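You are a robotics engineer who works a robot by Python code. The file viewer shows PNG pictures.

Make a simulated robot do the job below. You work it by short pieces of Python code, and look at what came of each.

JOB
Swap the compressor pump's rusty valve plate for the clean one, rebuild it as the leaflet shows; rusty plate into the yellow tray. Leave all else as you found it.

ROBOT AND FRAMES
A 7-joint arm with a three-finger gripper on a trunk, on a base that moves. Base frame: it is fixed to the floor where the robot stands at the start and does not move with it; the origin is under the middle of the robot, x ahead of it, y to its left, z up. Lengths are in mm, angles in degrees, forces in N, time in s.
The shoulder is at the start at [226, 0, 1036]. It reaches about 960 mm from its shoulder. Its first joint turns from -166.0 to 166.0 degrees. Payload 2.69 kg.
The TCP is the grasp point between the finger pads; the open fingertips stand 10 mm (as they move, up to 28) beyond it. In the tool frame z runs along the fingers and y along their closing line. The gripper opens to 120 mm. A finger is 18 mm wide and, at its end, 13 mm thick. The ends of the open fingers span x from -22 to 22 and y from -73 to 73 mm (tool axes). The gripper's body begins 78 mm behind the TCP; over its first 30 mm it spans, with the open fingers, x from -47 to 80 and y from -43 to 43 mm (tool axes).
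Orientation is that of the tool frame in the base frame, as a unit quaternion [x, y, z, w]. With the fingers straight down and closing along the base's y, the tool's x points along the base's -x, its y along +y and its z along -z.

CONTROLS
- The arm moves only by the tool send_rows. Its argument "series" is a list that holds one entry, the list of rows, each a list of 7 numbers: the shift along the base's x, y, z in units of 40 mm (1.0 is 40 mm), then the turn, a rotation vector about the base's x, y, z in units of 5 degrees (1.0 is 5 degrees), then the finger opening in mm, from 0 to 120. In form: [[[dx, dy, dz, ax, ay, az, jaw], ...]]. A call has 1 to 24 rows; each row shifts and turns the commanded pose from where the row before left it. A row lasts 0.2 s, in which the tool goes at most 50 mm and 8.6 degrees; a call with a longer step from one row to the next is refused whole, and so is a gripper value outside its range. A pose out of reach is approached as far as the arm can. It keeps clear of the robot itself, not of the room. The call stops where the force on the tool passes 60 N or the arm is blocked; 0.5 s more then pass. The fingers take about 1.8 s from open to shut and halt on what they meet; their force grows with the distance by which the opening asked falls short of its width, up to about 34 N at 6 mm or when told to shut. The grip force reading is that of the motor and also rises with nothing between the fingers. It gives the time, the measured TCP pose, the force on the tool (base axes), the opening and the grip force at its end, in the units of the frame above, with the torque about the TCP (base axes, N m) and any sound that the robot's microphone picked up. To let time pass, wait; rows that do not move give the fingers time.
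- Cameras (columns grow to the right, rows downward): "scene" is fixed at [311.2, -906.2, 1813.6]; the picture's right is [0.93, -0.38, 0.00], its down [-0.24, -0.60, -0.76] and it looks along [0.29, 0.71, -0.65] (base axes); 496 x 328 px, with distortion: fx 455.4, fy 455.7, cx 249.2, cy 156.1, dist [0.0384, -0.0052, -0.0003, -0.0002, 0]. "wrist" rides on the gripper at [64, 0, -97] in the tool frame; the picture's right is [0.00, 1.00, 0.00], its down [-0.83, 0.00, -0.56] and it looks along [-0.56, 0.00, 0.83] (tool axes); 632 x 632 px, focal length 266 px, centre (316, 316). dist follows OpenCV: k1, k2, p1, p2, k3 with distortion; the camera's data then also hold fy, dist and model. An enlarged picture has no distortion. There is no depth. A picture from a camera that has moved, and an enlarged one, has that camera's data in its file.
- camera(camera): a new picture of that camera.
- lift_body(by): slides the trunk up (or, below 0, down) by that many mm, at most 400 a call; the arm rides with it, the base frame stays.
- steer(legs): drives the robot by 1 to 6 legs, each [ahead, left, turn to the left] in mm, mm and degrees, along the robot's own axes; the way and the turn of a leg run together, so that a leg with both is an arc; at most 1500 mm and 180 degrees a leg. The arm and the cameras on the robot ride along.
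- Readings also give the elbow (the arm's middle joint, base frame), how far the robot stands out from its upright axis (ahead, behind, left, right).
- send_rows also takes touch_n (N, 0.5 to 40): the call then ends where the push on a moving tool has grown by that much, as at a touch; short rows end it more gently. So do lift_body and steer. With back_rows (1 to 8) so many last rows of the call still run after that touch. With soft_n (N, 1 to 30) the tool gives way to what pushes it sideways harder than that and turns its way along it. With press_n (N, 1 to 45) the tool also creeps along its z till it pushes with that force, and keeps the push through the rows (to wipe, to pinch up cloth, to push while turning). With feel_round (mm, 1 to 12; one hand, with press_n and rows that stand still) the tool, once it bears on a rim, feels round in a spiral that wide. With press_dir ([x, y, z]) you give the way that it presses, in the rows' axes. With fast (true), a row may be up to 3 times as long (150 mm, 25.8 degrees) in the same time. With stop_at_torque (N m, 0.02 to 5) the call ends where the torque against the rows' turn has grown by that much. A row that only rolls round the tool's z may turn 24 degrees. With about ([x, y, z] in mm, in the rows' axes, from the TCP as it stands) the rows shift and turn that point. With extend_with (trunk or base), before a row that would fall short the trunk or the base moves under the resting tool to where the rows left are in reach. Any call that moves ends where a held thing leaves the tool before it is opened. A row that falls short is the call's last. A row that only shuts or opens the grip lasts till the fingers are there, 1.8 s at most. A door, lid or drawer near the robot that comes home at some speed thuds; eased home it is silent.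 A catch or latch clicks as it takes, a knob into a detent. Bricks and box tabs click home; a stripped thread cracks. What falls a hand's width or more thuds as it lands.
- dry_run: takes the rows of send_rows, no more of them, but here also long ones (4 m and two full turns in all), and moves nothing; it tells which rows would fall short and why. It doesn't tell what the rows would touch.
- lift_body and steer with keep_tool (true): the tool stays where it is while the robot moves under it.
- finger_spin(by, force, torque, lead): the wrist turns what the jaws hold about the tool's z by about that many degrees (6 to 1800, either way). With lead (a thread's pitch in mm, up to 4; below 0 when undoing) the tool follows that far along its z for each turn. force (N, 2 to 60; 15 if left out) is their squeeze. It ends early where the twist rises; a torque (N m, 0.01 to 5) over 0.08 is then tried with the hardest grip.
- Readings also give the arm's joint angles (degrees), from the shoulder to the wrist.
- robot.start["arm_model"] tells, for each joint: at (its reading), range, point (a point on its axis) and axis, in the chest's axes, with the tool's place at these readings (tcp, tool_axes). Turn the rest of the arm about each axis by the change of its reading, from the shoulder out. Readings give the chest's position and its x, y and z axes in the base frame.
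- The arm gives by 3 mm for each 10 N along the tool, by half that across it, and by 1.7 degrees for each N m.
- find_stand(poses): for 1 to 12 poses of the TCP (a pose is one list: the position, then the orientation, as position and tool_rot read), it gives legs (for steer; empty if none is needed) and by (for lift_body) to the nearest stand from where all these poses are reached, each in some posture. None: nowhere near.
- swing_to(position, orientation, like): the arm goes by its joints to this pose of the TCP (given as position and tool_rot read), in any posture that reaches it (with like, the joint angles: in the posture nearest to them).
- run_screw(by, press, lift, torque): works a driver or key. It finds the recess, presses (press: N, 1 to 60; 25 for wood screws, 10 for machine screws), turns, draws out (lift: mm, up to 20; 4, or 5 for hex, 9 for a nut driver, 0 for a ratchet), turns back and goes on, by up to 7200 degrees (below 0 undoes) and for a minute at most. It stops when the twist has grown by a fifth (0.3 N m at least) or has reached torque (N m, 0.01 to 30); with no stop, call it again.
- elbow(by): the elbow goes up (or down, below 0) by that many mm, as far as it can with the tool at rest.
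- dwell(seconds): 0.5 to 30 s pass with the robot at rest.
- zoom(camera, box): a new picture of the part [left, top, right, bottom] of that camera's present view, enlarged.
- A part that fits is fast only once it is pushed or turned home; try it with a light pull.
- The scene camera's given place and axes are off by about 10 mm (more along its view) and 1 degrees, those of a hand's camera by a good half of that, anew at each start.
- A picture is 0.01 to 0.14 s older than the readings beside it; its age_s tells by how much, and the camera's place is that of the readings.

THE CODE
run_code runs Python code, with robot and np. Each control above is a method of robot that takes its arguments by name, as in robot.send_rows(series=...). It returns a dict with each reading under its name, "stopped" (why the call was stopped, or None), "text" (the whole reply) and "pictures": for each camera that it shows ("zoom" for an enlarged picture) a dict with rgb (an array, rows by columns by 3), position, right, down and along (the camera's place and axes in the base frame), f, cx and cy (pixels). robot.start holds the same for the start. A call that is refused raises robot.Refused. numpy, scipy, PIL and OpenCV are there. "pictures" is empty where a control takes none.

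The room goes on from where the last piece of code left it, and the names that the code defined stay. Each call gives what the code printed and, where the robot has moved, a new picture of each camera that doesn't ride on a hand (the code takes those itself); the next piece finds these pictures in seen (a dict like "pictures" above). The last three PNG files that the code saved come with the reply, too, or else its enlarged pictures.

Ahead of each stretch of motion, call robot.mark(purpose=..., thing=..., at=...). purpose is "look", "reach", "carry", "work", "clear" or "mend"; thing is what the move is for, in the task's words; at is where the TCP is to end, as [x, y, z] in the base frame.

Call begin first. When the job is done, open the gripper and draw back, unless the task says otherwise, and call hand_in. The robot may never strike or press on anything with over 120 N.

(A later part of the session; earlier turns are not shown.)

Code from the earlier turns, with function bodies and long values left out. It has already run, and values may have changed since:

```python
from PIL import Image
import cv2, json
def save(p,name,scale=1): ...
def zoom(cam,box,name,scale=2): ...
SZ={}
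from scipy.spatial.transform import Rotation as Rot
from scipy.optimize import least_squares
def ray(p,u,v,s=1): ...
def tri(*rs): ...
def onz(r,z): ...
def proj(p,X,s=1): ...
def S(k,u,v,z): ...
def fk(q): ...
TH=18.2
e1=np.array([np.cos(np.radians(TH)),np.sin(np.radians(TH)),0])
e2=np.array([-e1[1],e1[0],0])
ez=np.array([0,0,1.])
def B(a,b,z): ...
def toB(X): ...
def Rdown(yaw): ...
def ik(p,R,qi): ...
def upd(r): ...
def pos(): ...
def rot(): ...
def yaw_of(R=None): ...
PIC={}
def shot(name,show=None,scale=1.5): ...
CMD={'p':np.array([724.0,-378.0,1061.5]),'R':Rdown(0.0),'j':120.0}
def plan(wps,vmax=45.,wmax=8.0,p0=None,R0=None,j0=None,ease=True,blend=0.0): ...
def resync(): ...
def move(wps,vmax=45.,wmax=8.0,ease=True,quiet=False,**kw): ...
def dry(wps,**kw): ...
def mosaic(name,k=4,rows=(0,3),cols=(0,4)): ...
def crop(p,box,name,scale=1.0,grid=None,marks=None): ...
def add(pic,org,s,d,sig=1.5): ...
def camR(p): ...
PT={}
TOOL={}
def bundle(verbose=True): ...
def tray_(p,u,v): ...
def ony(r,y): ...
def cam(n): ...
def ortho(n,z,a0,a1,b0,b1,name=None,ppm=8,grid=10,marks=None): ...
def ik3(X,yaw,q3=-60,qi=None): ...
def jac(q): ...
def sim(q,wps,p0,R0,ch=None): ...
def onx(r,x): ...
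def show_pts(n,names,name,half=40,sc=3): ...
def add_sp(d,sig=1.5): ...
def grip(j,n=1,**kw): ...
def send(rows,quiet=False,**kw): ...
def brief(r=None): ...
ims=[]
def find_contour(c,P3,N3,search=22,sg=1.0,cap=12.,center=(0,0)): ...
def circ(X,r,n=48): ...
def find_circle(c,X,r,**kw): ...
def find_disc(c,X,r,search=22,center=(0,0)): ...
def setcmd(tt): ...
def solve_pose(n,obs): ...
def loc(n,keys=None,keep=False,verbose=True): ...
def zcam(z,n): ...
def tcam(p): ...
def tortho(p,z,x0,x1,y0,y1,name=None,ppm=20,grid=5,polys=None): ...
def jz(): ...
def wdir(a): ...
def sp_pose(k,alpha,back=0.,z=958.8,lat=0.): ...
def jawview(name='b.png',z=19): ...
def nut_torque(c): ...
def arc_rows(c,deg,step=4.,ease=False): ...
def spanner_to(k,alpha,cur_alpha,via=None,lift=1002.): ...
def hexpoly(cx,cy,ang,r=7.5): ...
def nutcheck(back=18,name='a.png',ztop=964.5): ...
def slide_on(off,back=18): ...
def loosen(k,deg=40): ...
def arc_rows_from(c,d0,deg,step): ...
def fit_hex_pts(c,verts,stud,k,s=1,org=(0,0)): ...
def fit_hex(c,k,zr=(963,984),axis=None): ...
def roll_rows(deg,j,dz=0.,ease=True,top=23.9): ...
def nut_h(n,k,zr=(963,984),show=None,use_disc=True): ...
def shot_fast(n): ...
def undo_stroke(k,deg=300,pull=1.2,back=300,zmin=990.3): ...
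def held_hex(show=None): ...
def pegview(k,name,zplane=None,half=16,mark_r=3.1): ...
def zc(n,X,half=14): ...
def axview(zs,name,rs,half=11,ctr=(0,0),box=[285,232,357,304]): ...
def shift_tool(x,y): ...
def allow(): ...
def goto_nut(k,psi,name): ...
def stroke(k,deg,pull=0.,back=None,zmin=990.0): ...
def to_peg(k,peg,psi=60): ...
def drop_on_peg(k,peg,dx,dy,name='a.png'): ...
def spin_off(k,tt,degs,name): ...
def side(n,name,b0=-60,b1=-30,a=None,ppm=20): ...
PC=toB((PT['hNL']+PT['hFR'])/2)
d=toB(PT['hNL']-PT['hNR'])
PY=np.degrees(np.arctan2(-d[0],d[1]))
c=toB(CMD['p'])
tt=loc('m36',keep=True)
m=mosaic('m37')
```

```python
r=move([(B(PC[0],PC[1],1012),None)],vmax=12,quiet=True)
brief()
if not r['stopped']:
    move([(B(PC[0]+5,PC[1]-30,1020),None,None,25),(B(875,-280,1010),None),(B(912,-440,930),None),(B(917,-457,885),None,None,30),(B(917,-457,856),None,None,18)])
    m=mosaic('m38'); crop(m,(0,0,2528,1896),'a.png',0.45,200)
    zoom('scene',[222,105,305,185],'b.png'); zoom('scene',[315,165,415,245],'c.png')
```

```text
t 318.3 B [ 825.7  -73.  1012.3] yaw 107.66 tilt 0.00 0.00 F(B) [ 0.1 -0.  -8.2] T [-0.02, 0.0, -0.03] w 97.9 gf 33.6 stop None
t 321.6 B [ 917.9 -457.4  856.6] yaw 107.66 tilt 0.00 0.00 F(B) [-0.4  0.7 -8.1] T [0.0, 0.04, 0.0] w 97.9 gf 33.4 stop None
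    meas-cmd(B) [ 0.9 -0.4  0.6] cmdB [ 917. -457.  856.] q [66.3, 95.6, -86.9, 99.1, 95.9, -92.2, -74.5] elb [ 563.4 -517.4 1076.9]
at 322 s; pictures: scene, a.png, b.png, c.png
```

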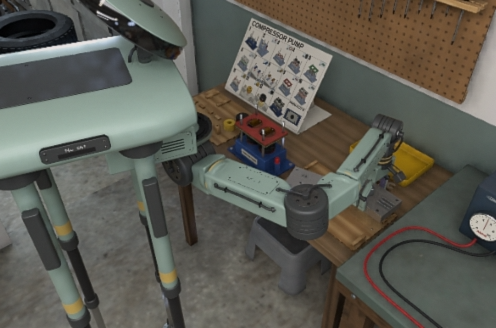

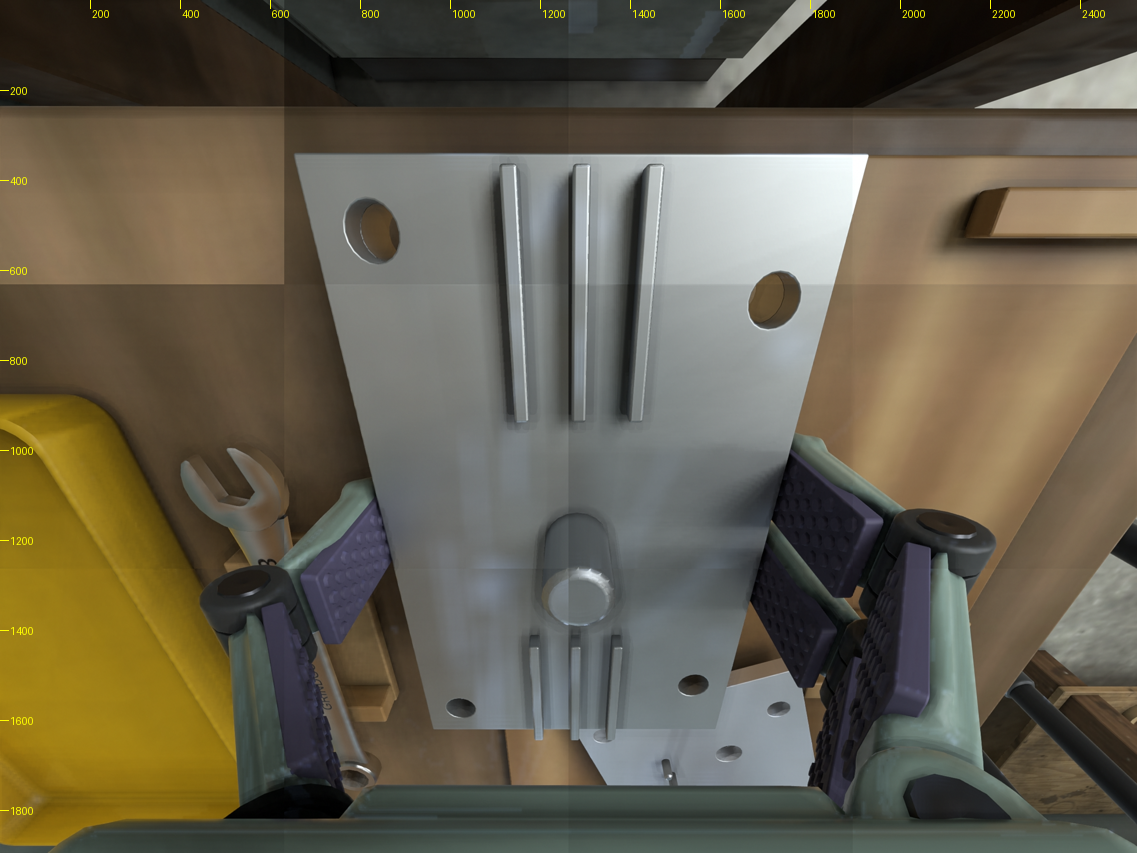

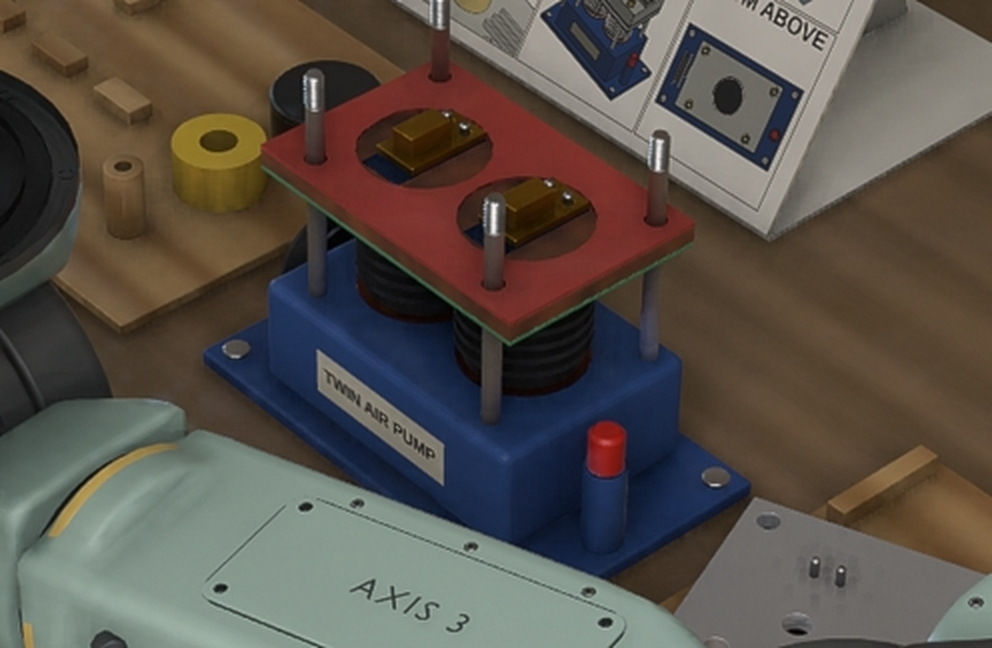

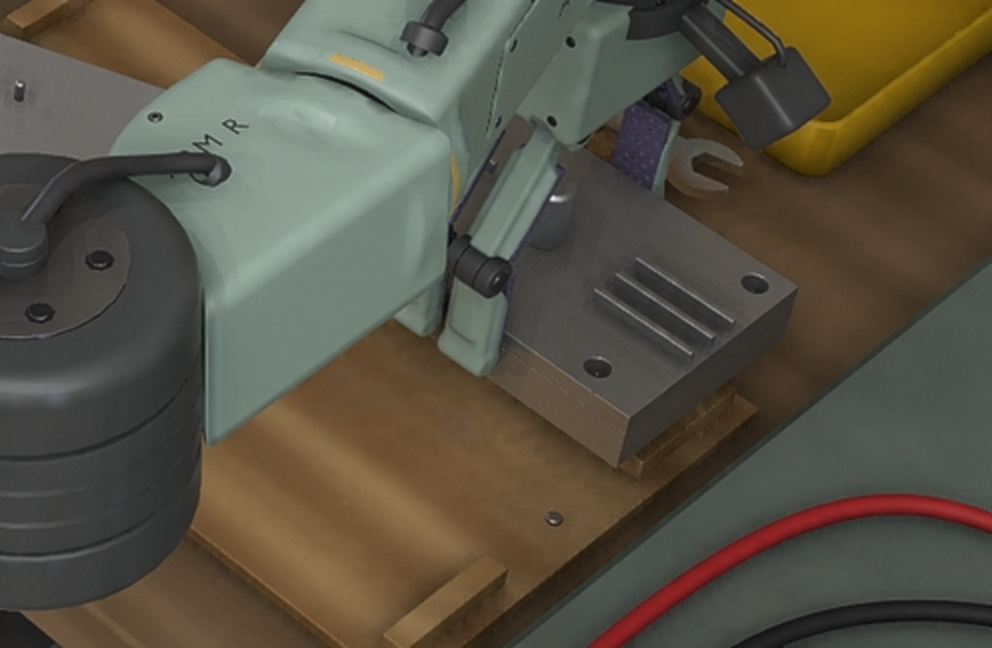

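```python
SZ['open']=PIC['s_open']=zoom('scene',[238,100,300,150],'b.png')
r=move([(B(917,-457,848),None)],vmax=8,ease=False,quiet=True)
r=move([(B(917,-457,838),None)],vmax=2.5,ease=False,touch_n=7)
m=mosaic('m39'); crop(m,(400,200,2200,1800),'a.png',0.5,200)
```

```text
t 323.6 B [ 917.8 -458.   844.1] yaw 107.66 tilt -0.09 -0.07 F(B) [ 0.3  0.1 -7.8] T [0.02, 0.02, -0.02] w 97.9 gf 33.4 stop stopped in row 4: the force on the tool changed by as much as was asked; the commanded pose now lies on the row's line, as far along as the tool got
    meas-cmd(B) [ 0.8 -1.   0. ] cmdB [ 917.  -457.   844.1] q [66.3, 94.4, -87.7, 99.2, 94.6, -91.7, -74.5] elb [ 561.5 -515.1 1066.4]
at 324 s; pictures: scene, b.png, a.png
```

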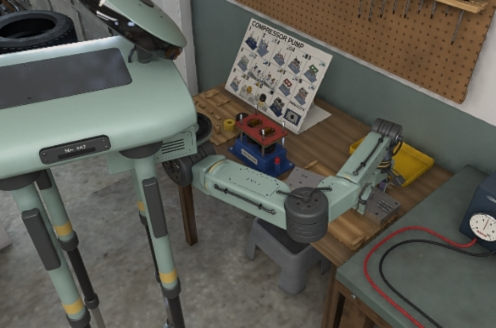

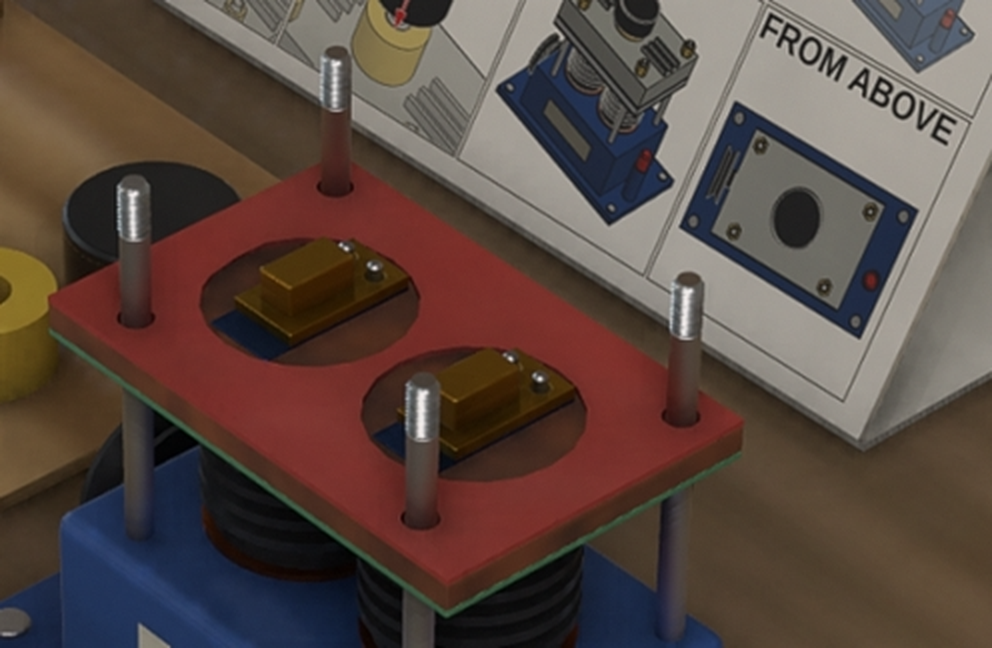

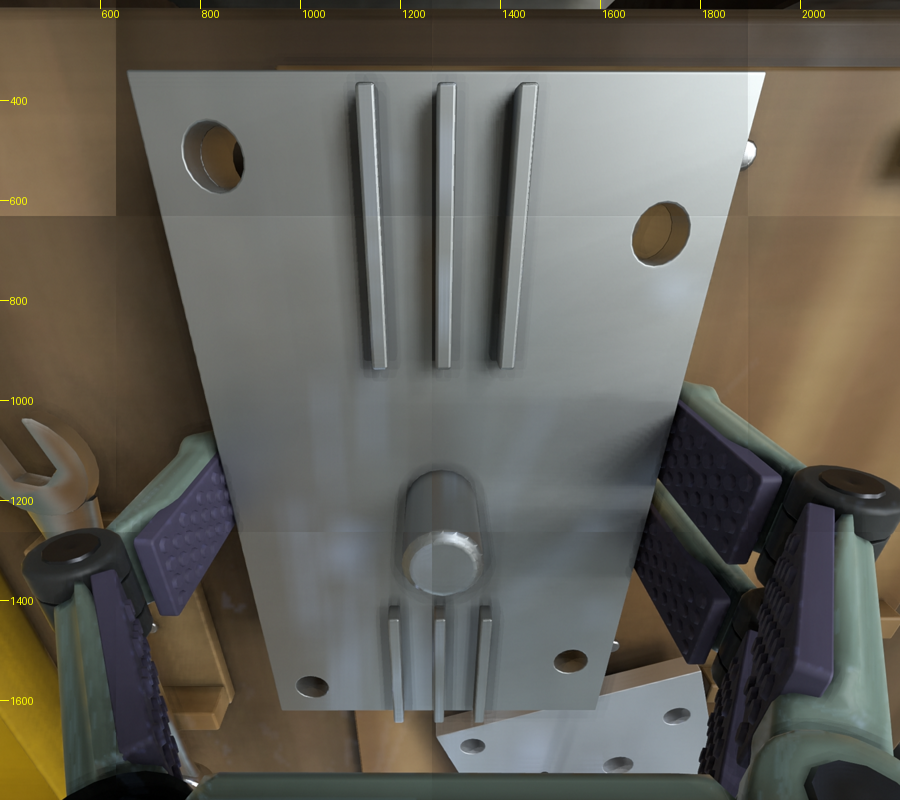

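```python
move([(CMD['p']-[0,0,1.6],None)],ease=False)
robot.mark(purpose='clear',thing='pump head',at=list(B(917,-457,900)))
grip(112,quiet=True)
m=mosaic('m40'); HEAD_SPOT=CMD['p'].copy()
robot.mark(purpose='reach',thing='red gasket',at=list(B(PC[0],PC[1],950)))
move([(B(917,-457,900),None,112,25),(B(880,-300,1000),None,100),(B(PC[0],PC[1]-40,1010),None,92),(B(PC[0],PC[1],1000),None,90,25),(B(PC[0],PC[1],962),None,90,15)])
m=mosaic('m41'); tt=loc('m41',keep=True); crop(m,(0,0,2528,1896),'a.png',0.5,200)
ortho('m41',926.6,770,880,-155,10,'b.png',8,10)
zoom('scene',[315,165,415,245],'c.png',1.2) and None
```

```text
t 324.4 B [ 917.6 -457.7  844. ] yaw 107.66 tilt 0.00 0.00 F(B) [ 0.8 -0.8 -4.7] T [-0.18, 0.0, 0.05] w 97.9 gf 33.4 stop None
    meas-cmd(B) [ 0.6 -0.7  1.5] cmdB [ 917.  -457.   842.5] q [66.3, 94.3, -87.6, 99.3, 94.6, -91.6, -74.4] elb [ 561.6 -514.4 1065. ]
t 329.1 B [824.5 -72.3 960.8] yaw 107.82 tilt -0.03 -0.16 F(B) [ 0.2 -0.3  0. ] T [-0.01, -0.03, 0.01] w 90.8 gf 0.0 stop None
    meas-cmd(B) [ 0.2  0.5 -1.2] cmdB [824.3 -72.8 962. ] q [35.3, 107.1, -70.3, 127.9, 115.6, -94.4, -11.1] elb [ 719.5 -416.2 1155.3]
m41 true [824.48, -72.38, 961.48] yaw 107.68 true-cmd [0.19, 0.41, -0.52] true-meas [ 0.  -0.1  0.7] {'sNL': [-0.2, 0.2], 'sFR': [0.1, -0.2], 'sFL': [0.0, 0.4], 'post': [-0.2, -0.4]}
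at 329 s; pictures: scene, a.png, b.png, c.png
```

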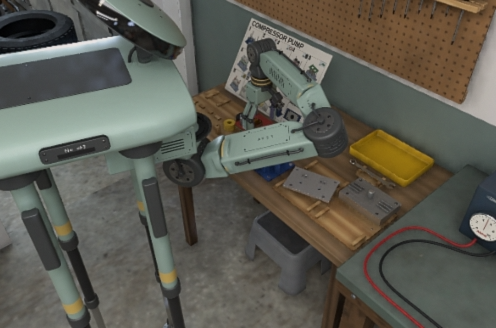

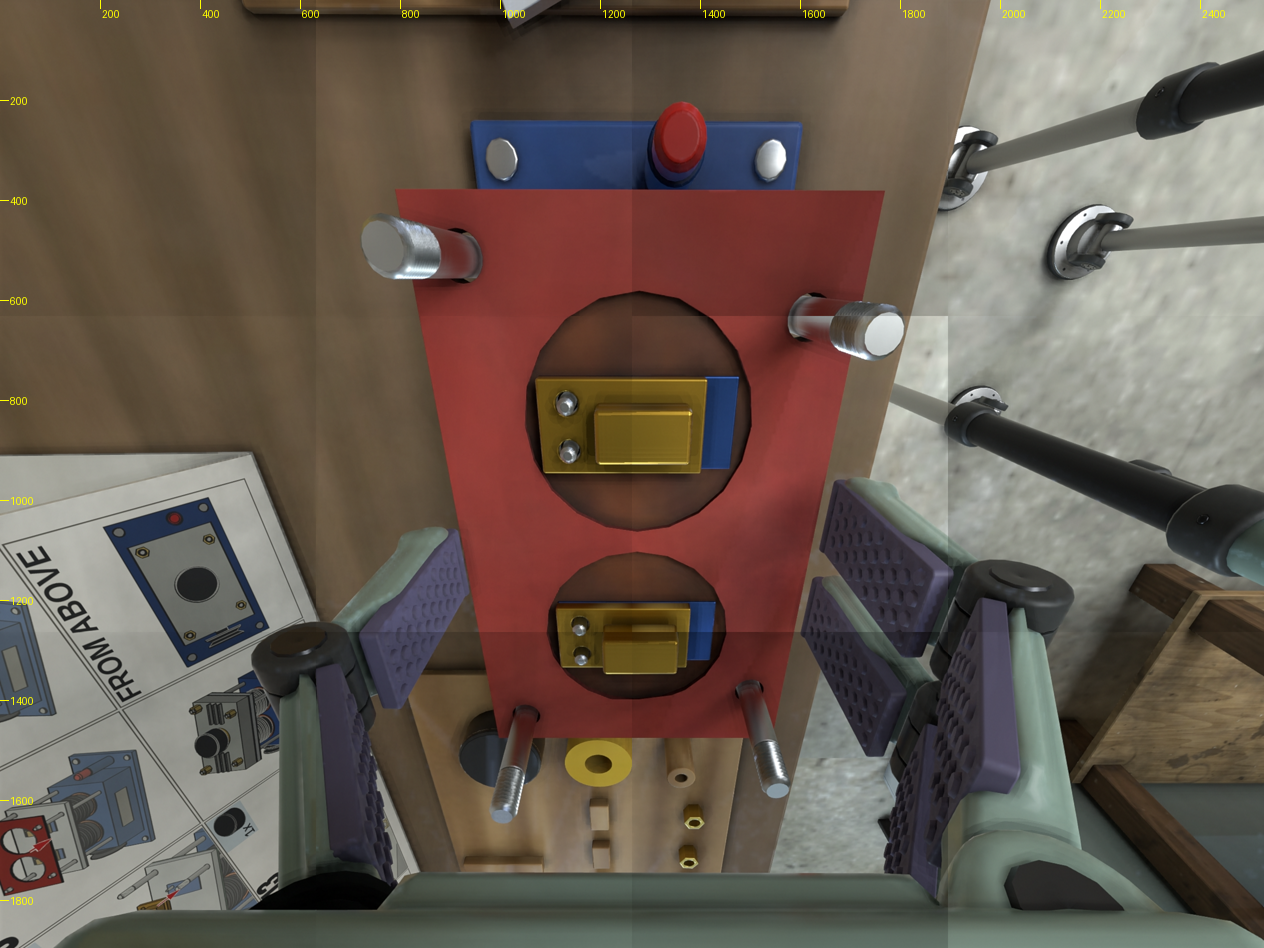

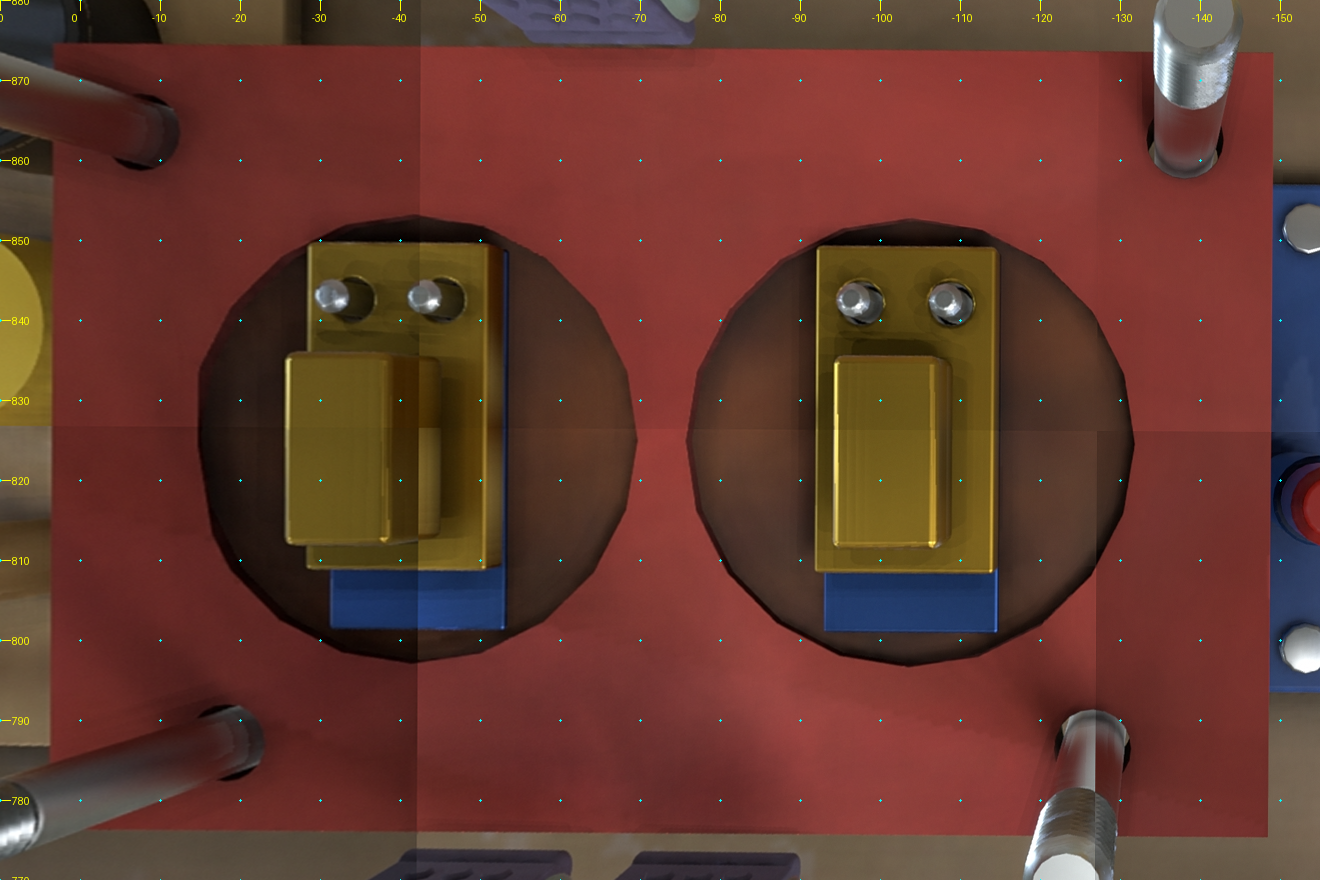

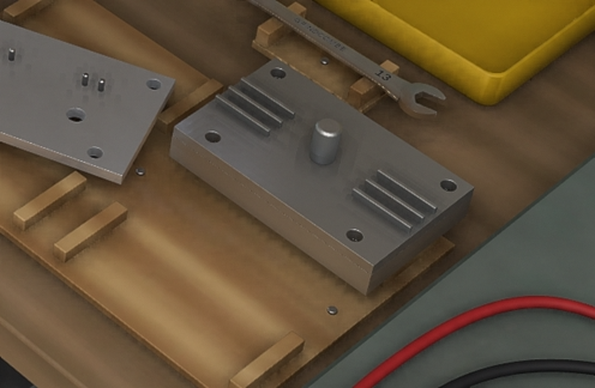

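```python
def seg(a,b,n=None,trim=1.0):
    a=np.array(a,float);b=np.array(b,float);L=np.linalg.norm(b-a); n=n or max(int(L/2),4); t=np.linspace(trim/L,1-trim/L,n)
    return a+t[:,None]*(b-a),np.tile((b-a)/L,(n,1))
def rect(hx,hy,z=0,cx=0,cy=0,step=2.):
    C=[(cx+hx,cy+hy,z),(cx-hx,cy+hy,z),(cx-hx,cy-hy,z),(cx+hx,cy-hy,z)]
    return [seg(C[i],C[(i+1)%4],max(4,int(np.linalg.norm(np.subtract(C[i],C[(i+1)%4]))/step))) for i in range(4)]
def ring(cx,cy,z,r,n=24):
    P,N=circ([cx,cy,z],r,n); return P,np.cross(ez,N)
def model(parts): return np.vstack([p[0] for p in parts]),np.vstack([p[1] for p in parts])
def fit_model(c,M,R0,t0,searches=(14,6,3),prior=(1.0,3.0),show=None,box=None,minG=2.5,scale=1.0,verbose=False):
    P,T=M; R,t=R0,np.array(t0,float); im=c['rgb']; H,W=im.shape[:2]
    imf=cv2.GaussianBlur(im.astype(np.float32),(0,0),0.9)
    for sr in searches:
        X=R.apply(P)+t; uv=proj(c,X); tv=proj(c,X+R.apply(T)*.05)-uv; tv/=np.linalg.norm(tv,axis=1,keepdims=True); n=np.c_[tv[:,1],-tv[:,0]]
        ok=(uv[:,0]>sr+4)&(uv[:,0]<W-sr-4)&(uv[:,1]>sr+4)&(uv[:,1]<H-sr-4)&((X-c['position'])@c['along']>10)
        s=np.arange(-sr-1,sr+1.01,.5); prof=0
        for o in(-1.5,0,1.5):
            q=(uv[:,None]+s[None,:,None]*n[:,None]+o*tv[:,None]-.5).astype(np.float32); prof=prof+cv2.remap(imf,q[...,0],q[...,1],cv2.INTER_LINEAR)/3
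        g=np.linalg.norm(prof[:,2:]-prof[:,:-2],axis=-1)/np.sqrt(3); ss=s[1:-1]
        gw=g*np.exp(-(ss/(1.3*sr))**2); i=np.clip(gw.argmax(1),1,len(ss)-2); ar=np.arange(len(i))
        a,b,d=g[ar,i-1],g[ar,i],g[ar,i+1]; off=ss[i]+.5*np.clip(.5*(a-d)/np.minimum(a-2*b+d,-1e-6),-1,1); ok&=b>minG
        tgt=uv+off[:,None]*n
        def un(x): return Rot.from_rotvec(np.radians(x[:3]))*R0,np.array(t0)+x[3:]
        def e(x):
            Rr,tr=un(x); return ((proj(c,Rr.apply(P[ok])+tr)-tgt[ok])*n[ok]).sum(1)
        x0=np.r_[np.degrees((R*R0.inv()).as_rotvec()),t-t0]
        fs=max(sr/5,.7); pr=np.r_[np.ones(3)*prior[0],np.ones(3)*prior[1]]
        def f(x):
            r=e(x); return np.r_[np.sign(r)*fs*np.sqrt(np.log1p((r/fs)**2)),x/pr]
        sol=least_squares(f,x0); R,t=un(sol.x); res=e(sol.x)
    if verbose: print('edges',ok.sum(),'of',len(P),'inl',(np.abs(res)<1.2).sum(),'med %.2f'%np.median(np.abs(res)))
    if show:
        from PIL import ImageDraw
        uv=proj(c,R.apply(P)+t); 
        if box is None: box=(max(int(uv[:,0].min())-40,0),max(int(uv[:,1].min())-40,0),min(int(uv[:,0].max())+40,W),min(int(uv[:,1].max())+40,H))
        I=Image.fromarray(im).crop(box); I=I.resize((int(I.width*scale),int(I.height*scale)),Image.BICUBIC); d=ImageDraw.Draw(I)
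        good=np.zeros(len(P),bool); good[np.where(ok)[0][np.abs(res)<1.2]]=True
        for q,g_ in zip((uv-box[:2])*scale,good): d.ellipse([q[0]-1,q[1]-1,q[0]+1,q[1]+1],fill=(0,255,0) if g_ else (255,0,255))
        I.save(show)
    return R,t
def Rz(a): return Rot.from_euler('z',a,degrees=True)
def in_tool(p,Rw,tw):
    Ri=p['R'].inv(); return Ri*Rw,Ri.apply(tw-p['tcp'])
def rel_report(R,t,label=''):
    """object pose in tool frame"""
    z=R.apply([0,0,1]); x=R.apply([1,0,0])
    print(label,'in tool: t',np.round(t,2).tolist(),'normal lean x,y (deg) %.2f %.2f'%(np.degrees(z[0]),np.degrees(z[1])),'x-axis at %.2f'%np.degrees(np.arctan2(x[1],x[0])))
GM=model(rect(49,76))
GC=B(825.0,-72.8,926.6); GR=Rz(TH-0.4)
m=PIC['m41']; R,t=fit_model(tcam(m),GM,*in_tool(m,GR,GC),show='a.png',scale=.7,verbose=True); rel_report(R,t,'gasket')
Rt,tt=TOOL['m41']; print('world',np.round(toB(Rt.apply(t)+tt),2),np.round(np.degrees((Rt*R*Rz(-TH)).as_rotvec()),2).tolist())
```

```text
edges 241 of 250 inl 230 med 0.13
gasket in tool: t [0.38, -0.38, 34.66] normal lean x,y (deg) 0.32 0.05 x-axis at -90.11
world [824.9 -72.9 926.8] [0.16, -0.05, -0.41]
at 329 s; pictures: a.png
```

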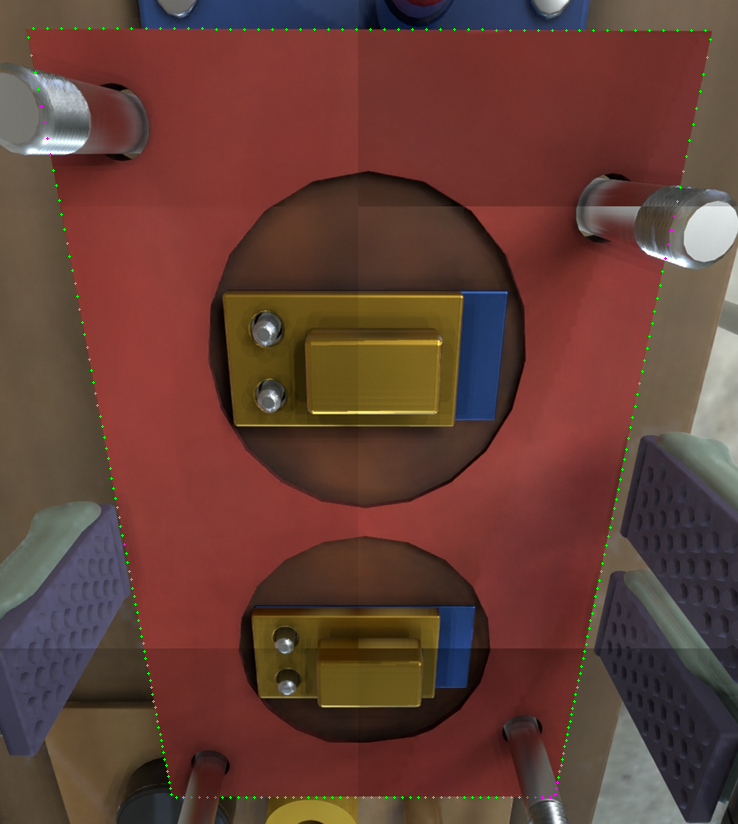

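```python
def rel(name,M,Rw,tw,label='',show=None,scale=.6,**kw):
    m=mosaic(name); R,t=fit_model(tcam(m),M,*in_tool(m,Rw,tw),show=show,scale=scale,**kw); rel_report(R,t,label); return R,t
def level_rot(R,f=1.0,yaw_err=0.):
    """commanded rotation that makes tool z antiparallel to the object's normal"""
    n=-R.apply([0,0,1]); w=np.cross([0,0,1.],n)*f+np.array([0,0,np.radians(yaw_err)])
    return CMD['R']*Rot.from_rotvec(w)
Rn=level_rot(R,0.8,-0.1)
p=shift_tool(0.3,-0.3)
move([(p-[0,0,8.5],Rn,None,4.5),(p-[0,0,12.7],Rn,None,1.4)],ease=False,quiet=True)
r=send([[0,0,0,0,0,0,CMD['j']]]*2)
R,t=rel('m42',GM,GR,GC,'gasket')
```

```text
t 331.3 B [825.7 -74.  949.6] yaw 107.66 tilt 0.00 0.00 F(B) [ 0.3 -0.7  2.7] T [-0.05, 0.07, 0.0] w 90.8 gf 0.4 stop None
    ['mean force: [0.49, 0.32, 2.42]']
    meas-cmd(B) [ 1.1 -0.9  0.3] cmdB [824.6 -73.1 949.3] q [35.6, 106.1, -71.6, 128.8, 113.9, -93.5, -11.0] elb [ 721.5 -420.1 1149.7]
gasket in tool: t [-0.46, 0.65, 23.11] normal lean x,y (deg) -0.02 -0.10 x-axis at -90.14
at 331 s; pictures: scene, 787_zoom.png, 788_zoom.png, 789_zoom.png
```

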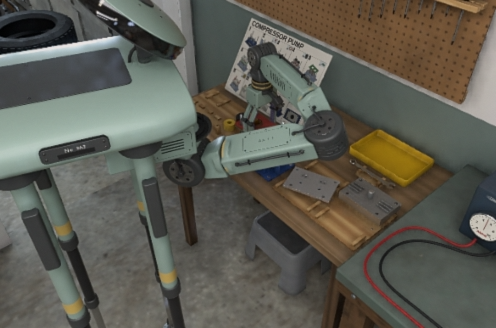

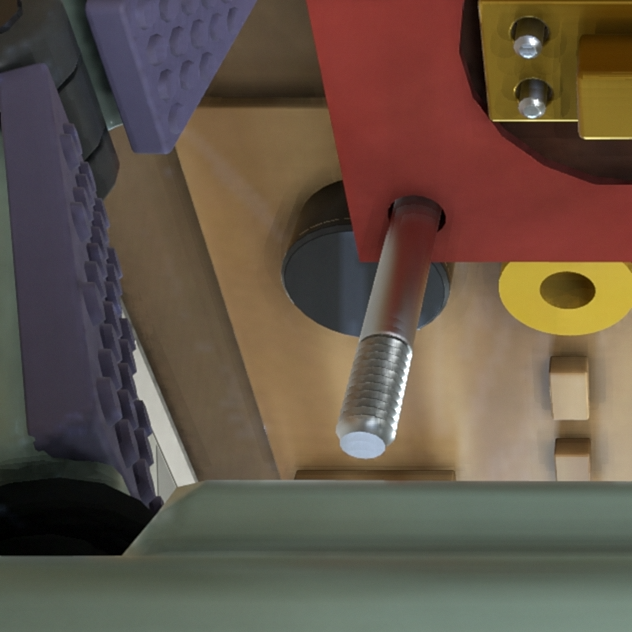

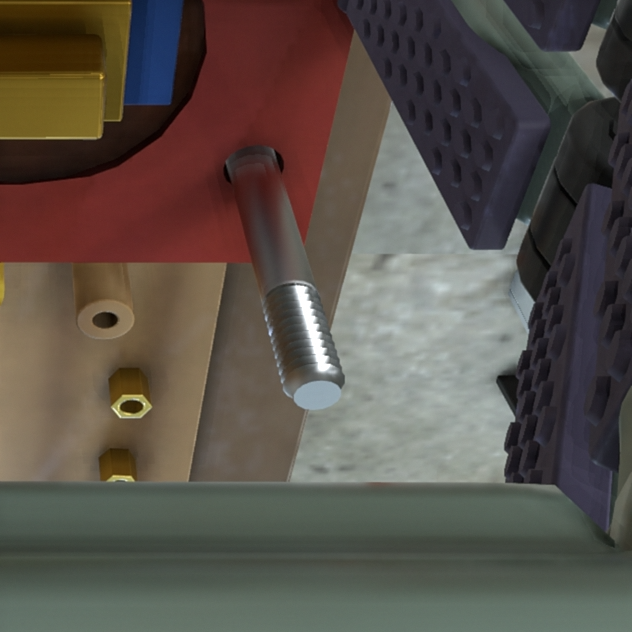

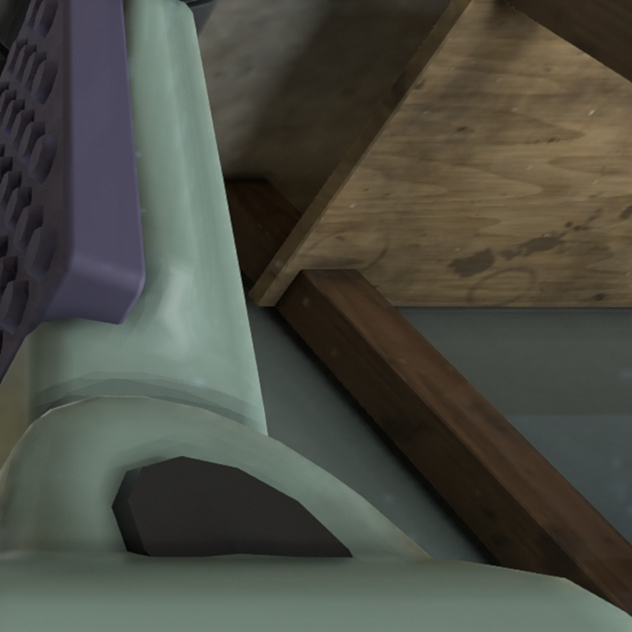

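```python
def xortho(p,x,y0,y1,z0,z1,ppm=10):
    c=tcam(p); yy=y0+(np.arange(int((y1-y0)*ppm))+.5)/ppm; zz=z0+(np.arange(int((z1-z0)*ppm))+.5)/ppm
    X=np.stack(np.broadcast_arrays(x,yy[None,:],zz[:,None]),-1); uv=(proj(c,X)-.5).astype(np.float32); return cv2.remap(c['rgb'],uv[...,0],uv[...,1],cv2.INTER_CUBIC)
def ext_nom(w): return 28-(63.8-np.sqrt(63.8**2-(w/2-15.7)**2))
ref=None
for n in('m41','m38','m35','m3','m4','m6','m8','m9','m10','m11'):
    p=PIC[n]; w=p['w']; z=ext_nom(w); im=xortho(p,22,w/2-5,w/2+17,z-42,z-8)
    if ref is None: ref=im[40:-60,40:-50]; ims=[]
    ims.append(im); rr=cv2.matchTemplate(im,ref,cv2.TM_CCOEFF_NORMED); j,i=np.unravel_index(rr.argmax(),rr.shape); print(n,w,'dy %.1f dz %.1f'%((i-40)/10,(j-40)/10),'%.2f'%rr.max())
Image.fromarray(np.hstack(ims[:6])).save('b.png')
p=shift_tool(-0.3,0.6)
send([[0,0,1.2/40,0,0,0,97.],[0,0,0,0,0,0,105.]],quiet=True)
move([(p-[0,0,2.9],None,105)],vmax=2.2,ease=False,quiet=True); send([[0,0,0,0,0,0,105.]])
R,t=rel('m43',GM,GR,GC,'gasket',show='a.png',scale=.5)
```

```text
m41 90.8 dy 0.0 dz 0.0 1.00
m38 97.9 dy 0.0 dz -1.9 0.95
m35 113.7 dy -0.1 dz -0.1 0.98
m3 120.3 dy -2.9 dz 1.3 0.87
m4 67.5 dy -2.8 dz 1.0 0.90
m6 51.9 dy -2.7 dz 0.5 0.91
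m8 41.4 dy -2.0 dz 0.4 0.92
m9 26.0 dy -1.8 dz -0.5 0.82
m10 22.0 dy -2.0 dz 0.3 0.82
m11 11.8 dy -2.1 dz -0.1 0.79
t 333.0 B [824.4 -72.  946.6] yaw 107.66 tilt 0.00 0.00 F(B) [0.5 0.5 0.5] T [-0.03, 0.02, -0.01] w 104.8 gf 0.1 stop None
    ['mean force: [0.29, -0.41, -0.59]']
    meas-cmd(B) [0.4 0.8 0.2] cmdB [824.  -72.8 946.4] q [35.4, 105.8, -71.9, 129.1, 113.5, -93.2, -10.7] elb [ 720.8 -418.  1146.6]
gasket in tool: t [0.54, 0.05, 19.69] normal lean x,y (deg) -0.05 -0.11 x-axis at -90.14
at 333 s; pictures: scene, b.png, a.png
```

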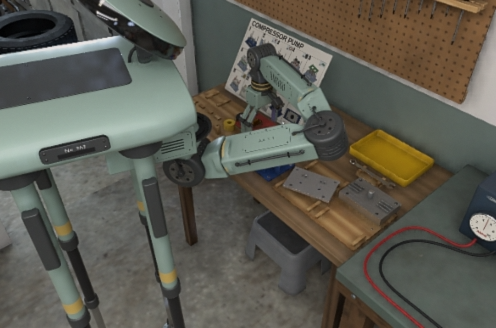

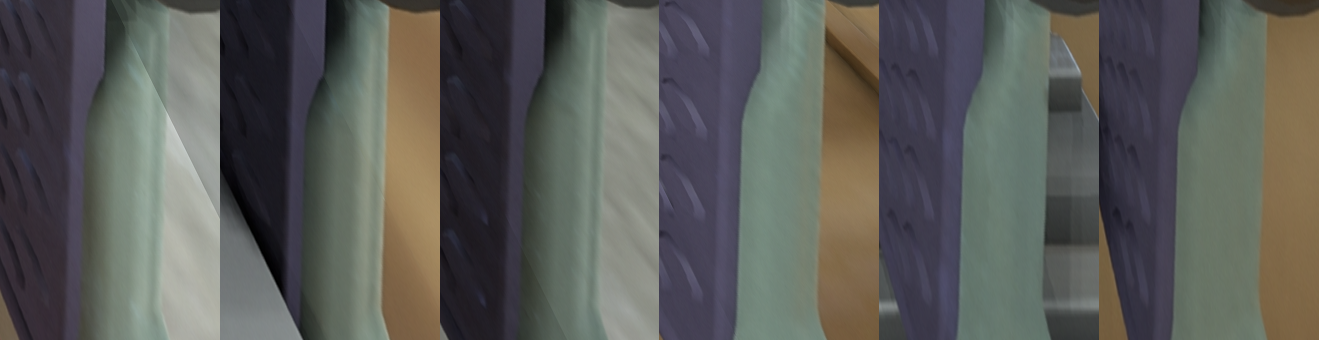

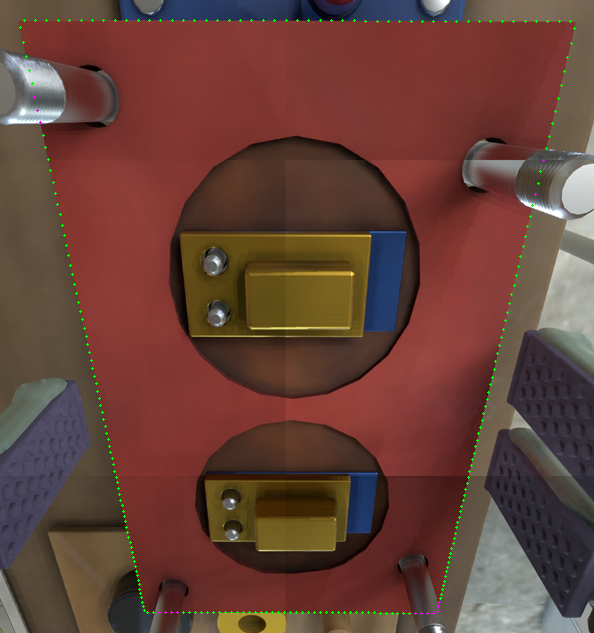

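```python
send([[0,0,-0.2/40,0,0,0,101.5],[0,0,0,0,0,0,92.]])
R,t=rel('m44',GM,GR,GC,'gasket'); 
robot.mark(purpose='carry',thing='red gasket',at=list(B(783,-458,836)))
send([[0,0,2/40,0,0,0,92.],[0,0,3/40,0,0,0,92.],[0,0,3/40,0,0,0,92.],[0,0,0,0,0,0,92.],[0,0,0,0,0,0,92.]])
m=mosaic('m45'); R2,t2=fit_model(tcam(m),GM,R,t,searches=(30,14,6,3),show='a.png',scale=.5,verbose=True); rel_report(R2,t2,'gasket')
zoom('scene',[222,105,305,185],'b.png') and None
```

```text
t 334.0 B [825.3 -72.9 949.9] yaw 107.66 tilt 0.00 0.00 F(B) [-0.2 -0.5  6.9] T [-0.04, 0.05, 0.0] w 92.7 gf 3.2 stop None
    meas-cmd(B) [ 1.3 -0.1  3.7] cmdB [824.  -72.8 946.2] q [35.4, 106.0, -71.7, 128.8, 113.8, -93.5, -10.8] elb [ 720.4 -420.5 1150.1]
gasket in tool: t [0.6, 0.44, 22.53] normal lean x,y (deg) -0.03 -0.03 x-axis at -90.15
t 335.1 B [825.1 -72.7 951.6] yaw 107.66 tilt 0.00 0.00 F(B) [0.3 0.9 0. ] T [0.0, 0.0, -0.02] w 91.9 gf 0.0 stop stopped in row 4: the held thing left the tool; the commanded pose is now the measured one
    meas-cmd(B) [0. 0. 0.] cmdB [825.1 -72.7 951.6] q [35.4, 105.9, -71.3, 128.8, 114.0, -93.7, -10.8] elb [ 723.3 -419.7 1145.8]
edges 222 of 250 inl 210 med 0.13
gasket in tool: t [0.09, 0.67, 23.91] normal lean x,y (deg) -0.04 -0.12 x-axis at -90.13
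at 335 s; pictures: scene, a.png, b.png
```

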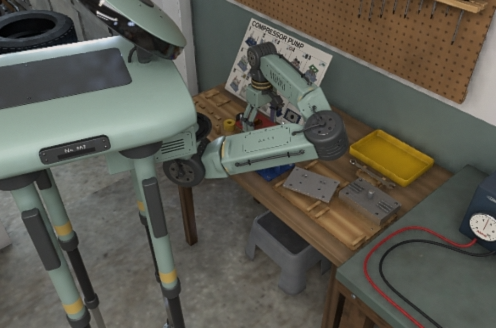

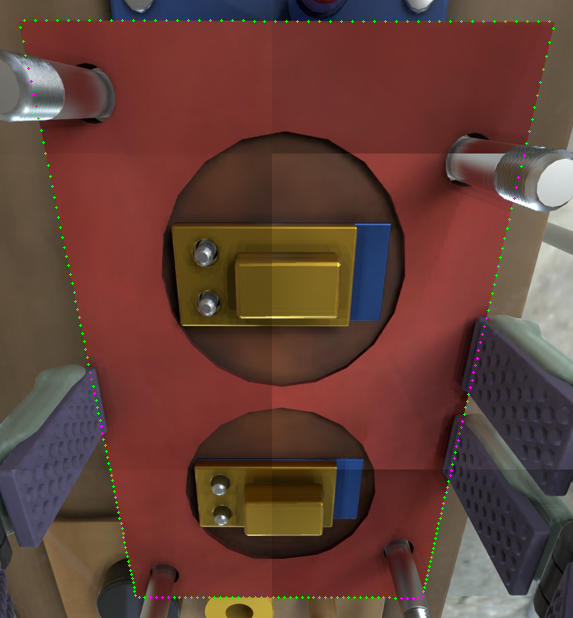

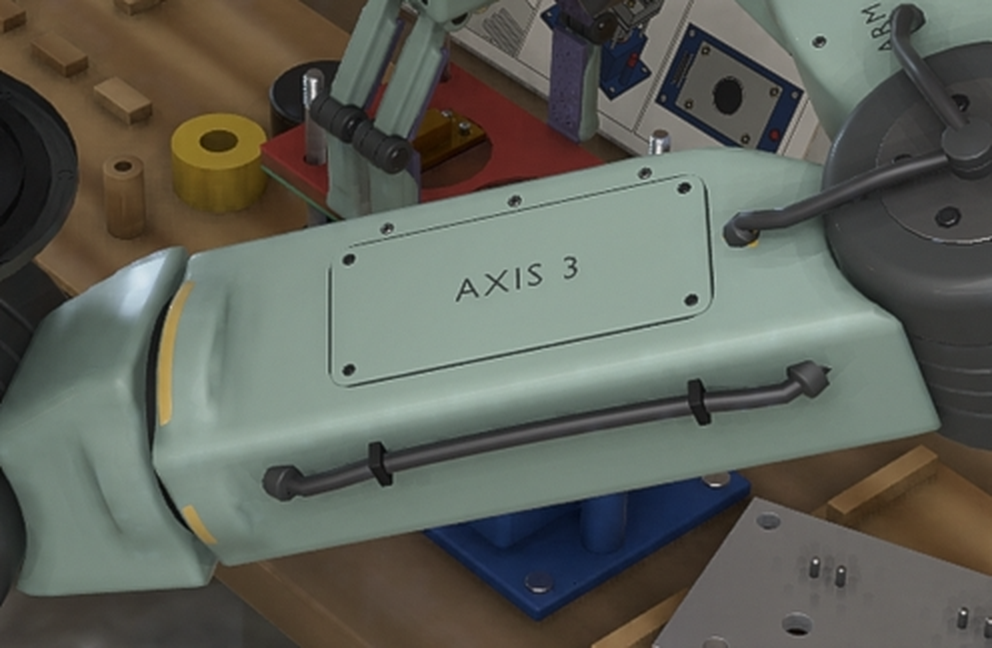

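```python
robot.mark(purpose='mend',thing='red gasket',at=list(B(825,-73,945)))
CMD['R']=Rdown(yaw_of(Rn))*Rot.from_rotvec([0,0,0]); CMD['j']=92.
p=shift_tool(0.0,0.6)
send([[0,0,0,0,0,0,105.]],quiet=True)
move([(p-[0,0,5.7],None,105)],vmax=2.9,ease=False,quiet=True); send([[0,0,0,0,0,0,105.]])
R,t=rel('m46',GM,GR,GC,'gasket',show='a.png',scale=.3)
```

```text
t 337.9 B [824.3 -72.7 945.8] yaw 107.66 tilt 0.00 0.00 F(B) [0.7 0.6 0.3] T [0.01, -0.02, -0.03] w 105.0 gf 0.0 stop None
    ['mean force: [0.14, 0.29, -0.35]']
    meas-cmd(B) [-0.1  0.  -0.1] cmdB [824.5 -72.7 945.9] q [35.5, 105.6, -71.7, 129.3, 113.5, -93.5, -10.5] elb [ 721.8 -421.  1144.9]
gasket in tool: t [0.02, -0.88, 20.14] normal lean x,y (deg) -0.05 -0.10 x-axis at -90.14
at 338 s; pictures: scene, a.png
```

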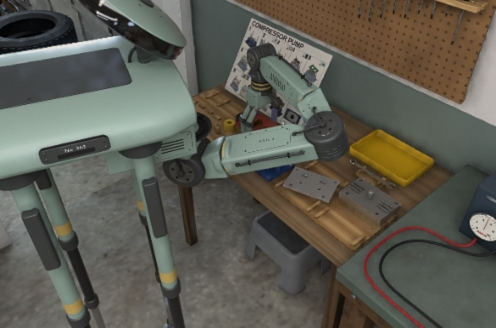

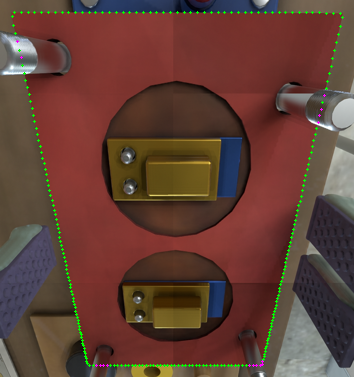

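```python
p=shift_tool(0.0,-0.6)
move([(p-[0,0,1.9],None,105)],ease=False,quiet=True); send([[0,0,0,0,0,0,105.]],quiet=True)
R,t=rel('m47',GM,GR,GC,'gasket')
if 17.6<t[2]<18.7 and abs(t[1])<1.0:
    send([[0,0,0,0,0,0,100.],[0,0,0,0,0,0,95.5],[0,0,0,0,0,0,95.5]])
    R,t=rel('m48',GM,GR,GC,'gasket',show='a.png',scale=.5)
else: crop(PIC['m47'],(600,200,1900,1600),'a.png',.3)
```

```text
gasket in tool: t [0.2, 0.51, 18.19] normal lean x,y (deg) -0.04 -0.11 x-axis at -90.13
t 340.1 B [826.2 -73.  944.2] yaw 107.66 tilt 0.19 0.13 F(B) [-0.5  0.5 -0.5] T [-0.04, -0.01, 0.01] w 98.4 gf 13.4 stop None
    ['mean force: [0.1, 0.11, 0.07]']
    meas-cmd(B) [ 1.2 -0.3  0.2] cmdB [825.1 -72.7 944. ] q [35.3, 105.4, -72.0, 129.2, 113.2, -93.4, -10.6] elb [ 725.4 -418.8 1144. ]
gasket in tool: t [0.19, 0.23, 18.21] normal lean x,y (deg) -0.05 -0.09 x-axis at -90.04
at 340 s; pictures: scene, a.png
```

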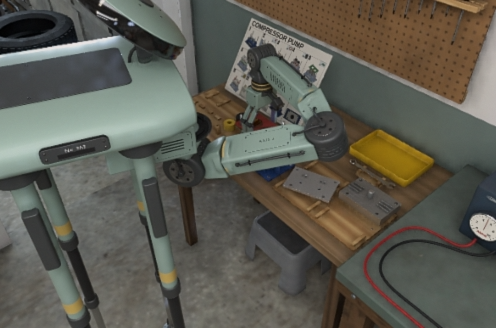

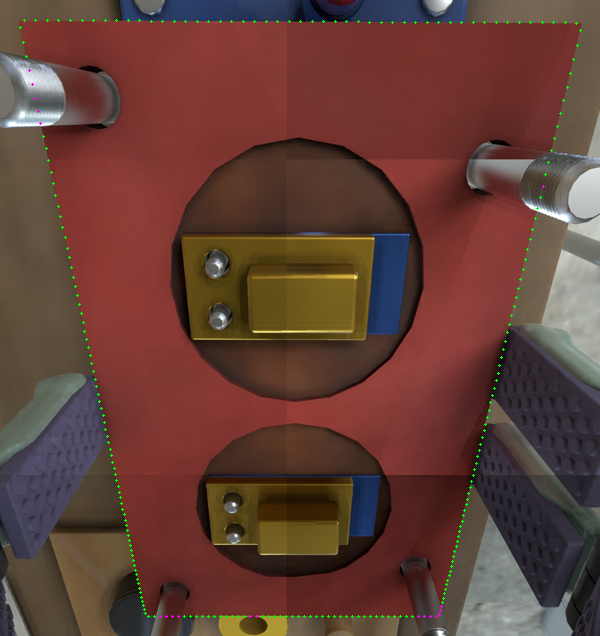

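```python
robot.mark(purpose='carry',thing='red gasket',at=list(B(783,-458,836)))
send([[0,0,1.5/40,0,0,0,95.5],[0,0,2.5/40,0,0,0,95.5],[0,0,3/40,0,0,0,95.5],[0,0,0,0,0,0,95.5],[0,0,0,0,0,0,95.5]])
m=mosaic('m49'); R2,t2=fit_model(tcam(m),GM,R,t,searches=(30,14,6,3),show='a.png',scale=.5,verbose=True); rel_report(R2,t2,'gasket')
zoom('scene',[222,105,305,185],'b.png') and None
```

```text
t 341.2 B [825.4 -72.2 952.1] yaw 107.66 tilt 0.25 0.04 F(B) [ 0.3  0.4 -0.1] T [0.0, -0.02, 0.01] w 98.4 gf 12.7 stop None
    ['mean force: [0.46, 0.28, -0.12]']
    meas-cmd(B) [0.4 0.5 1.1] cmdB [825.1 -72.7 951. ] q [35.3, 105.8, -71.0, 128.8, 114.1, -94.1, -10.6] elb [ 724.7 -416.8 1146.3]
edges 239 of 250 inl 231 med 0.13
gasket in tool: t [0.19, 0.23, 18.21] normal lean x,y (deg) -0.06 -0.09 x-axis at -90.04
at 341 s; pictures: scene, a.png, b.png
```

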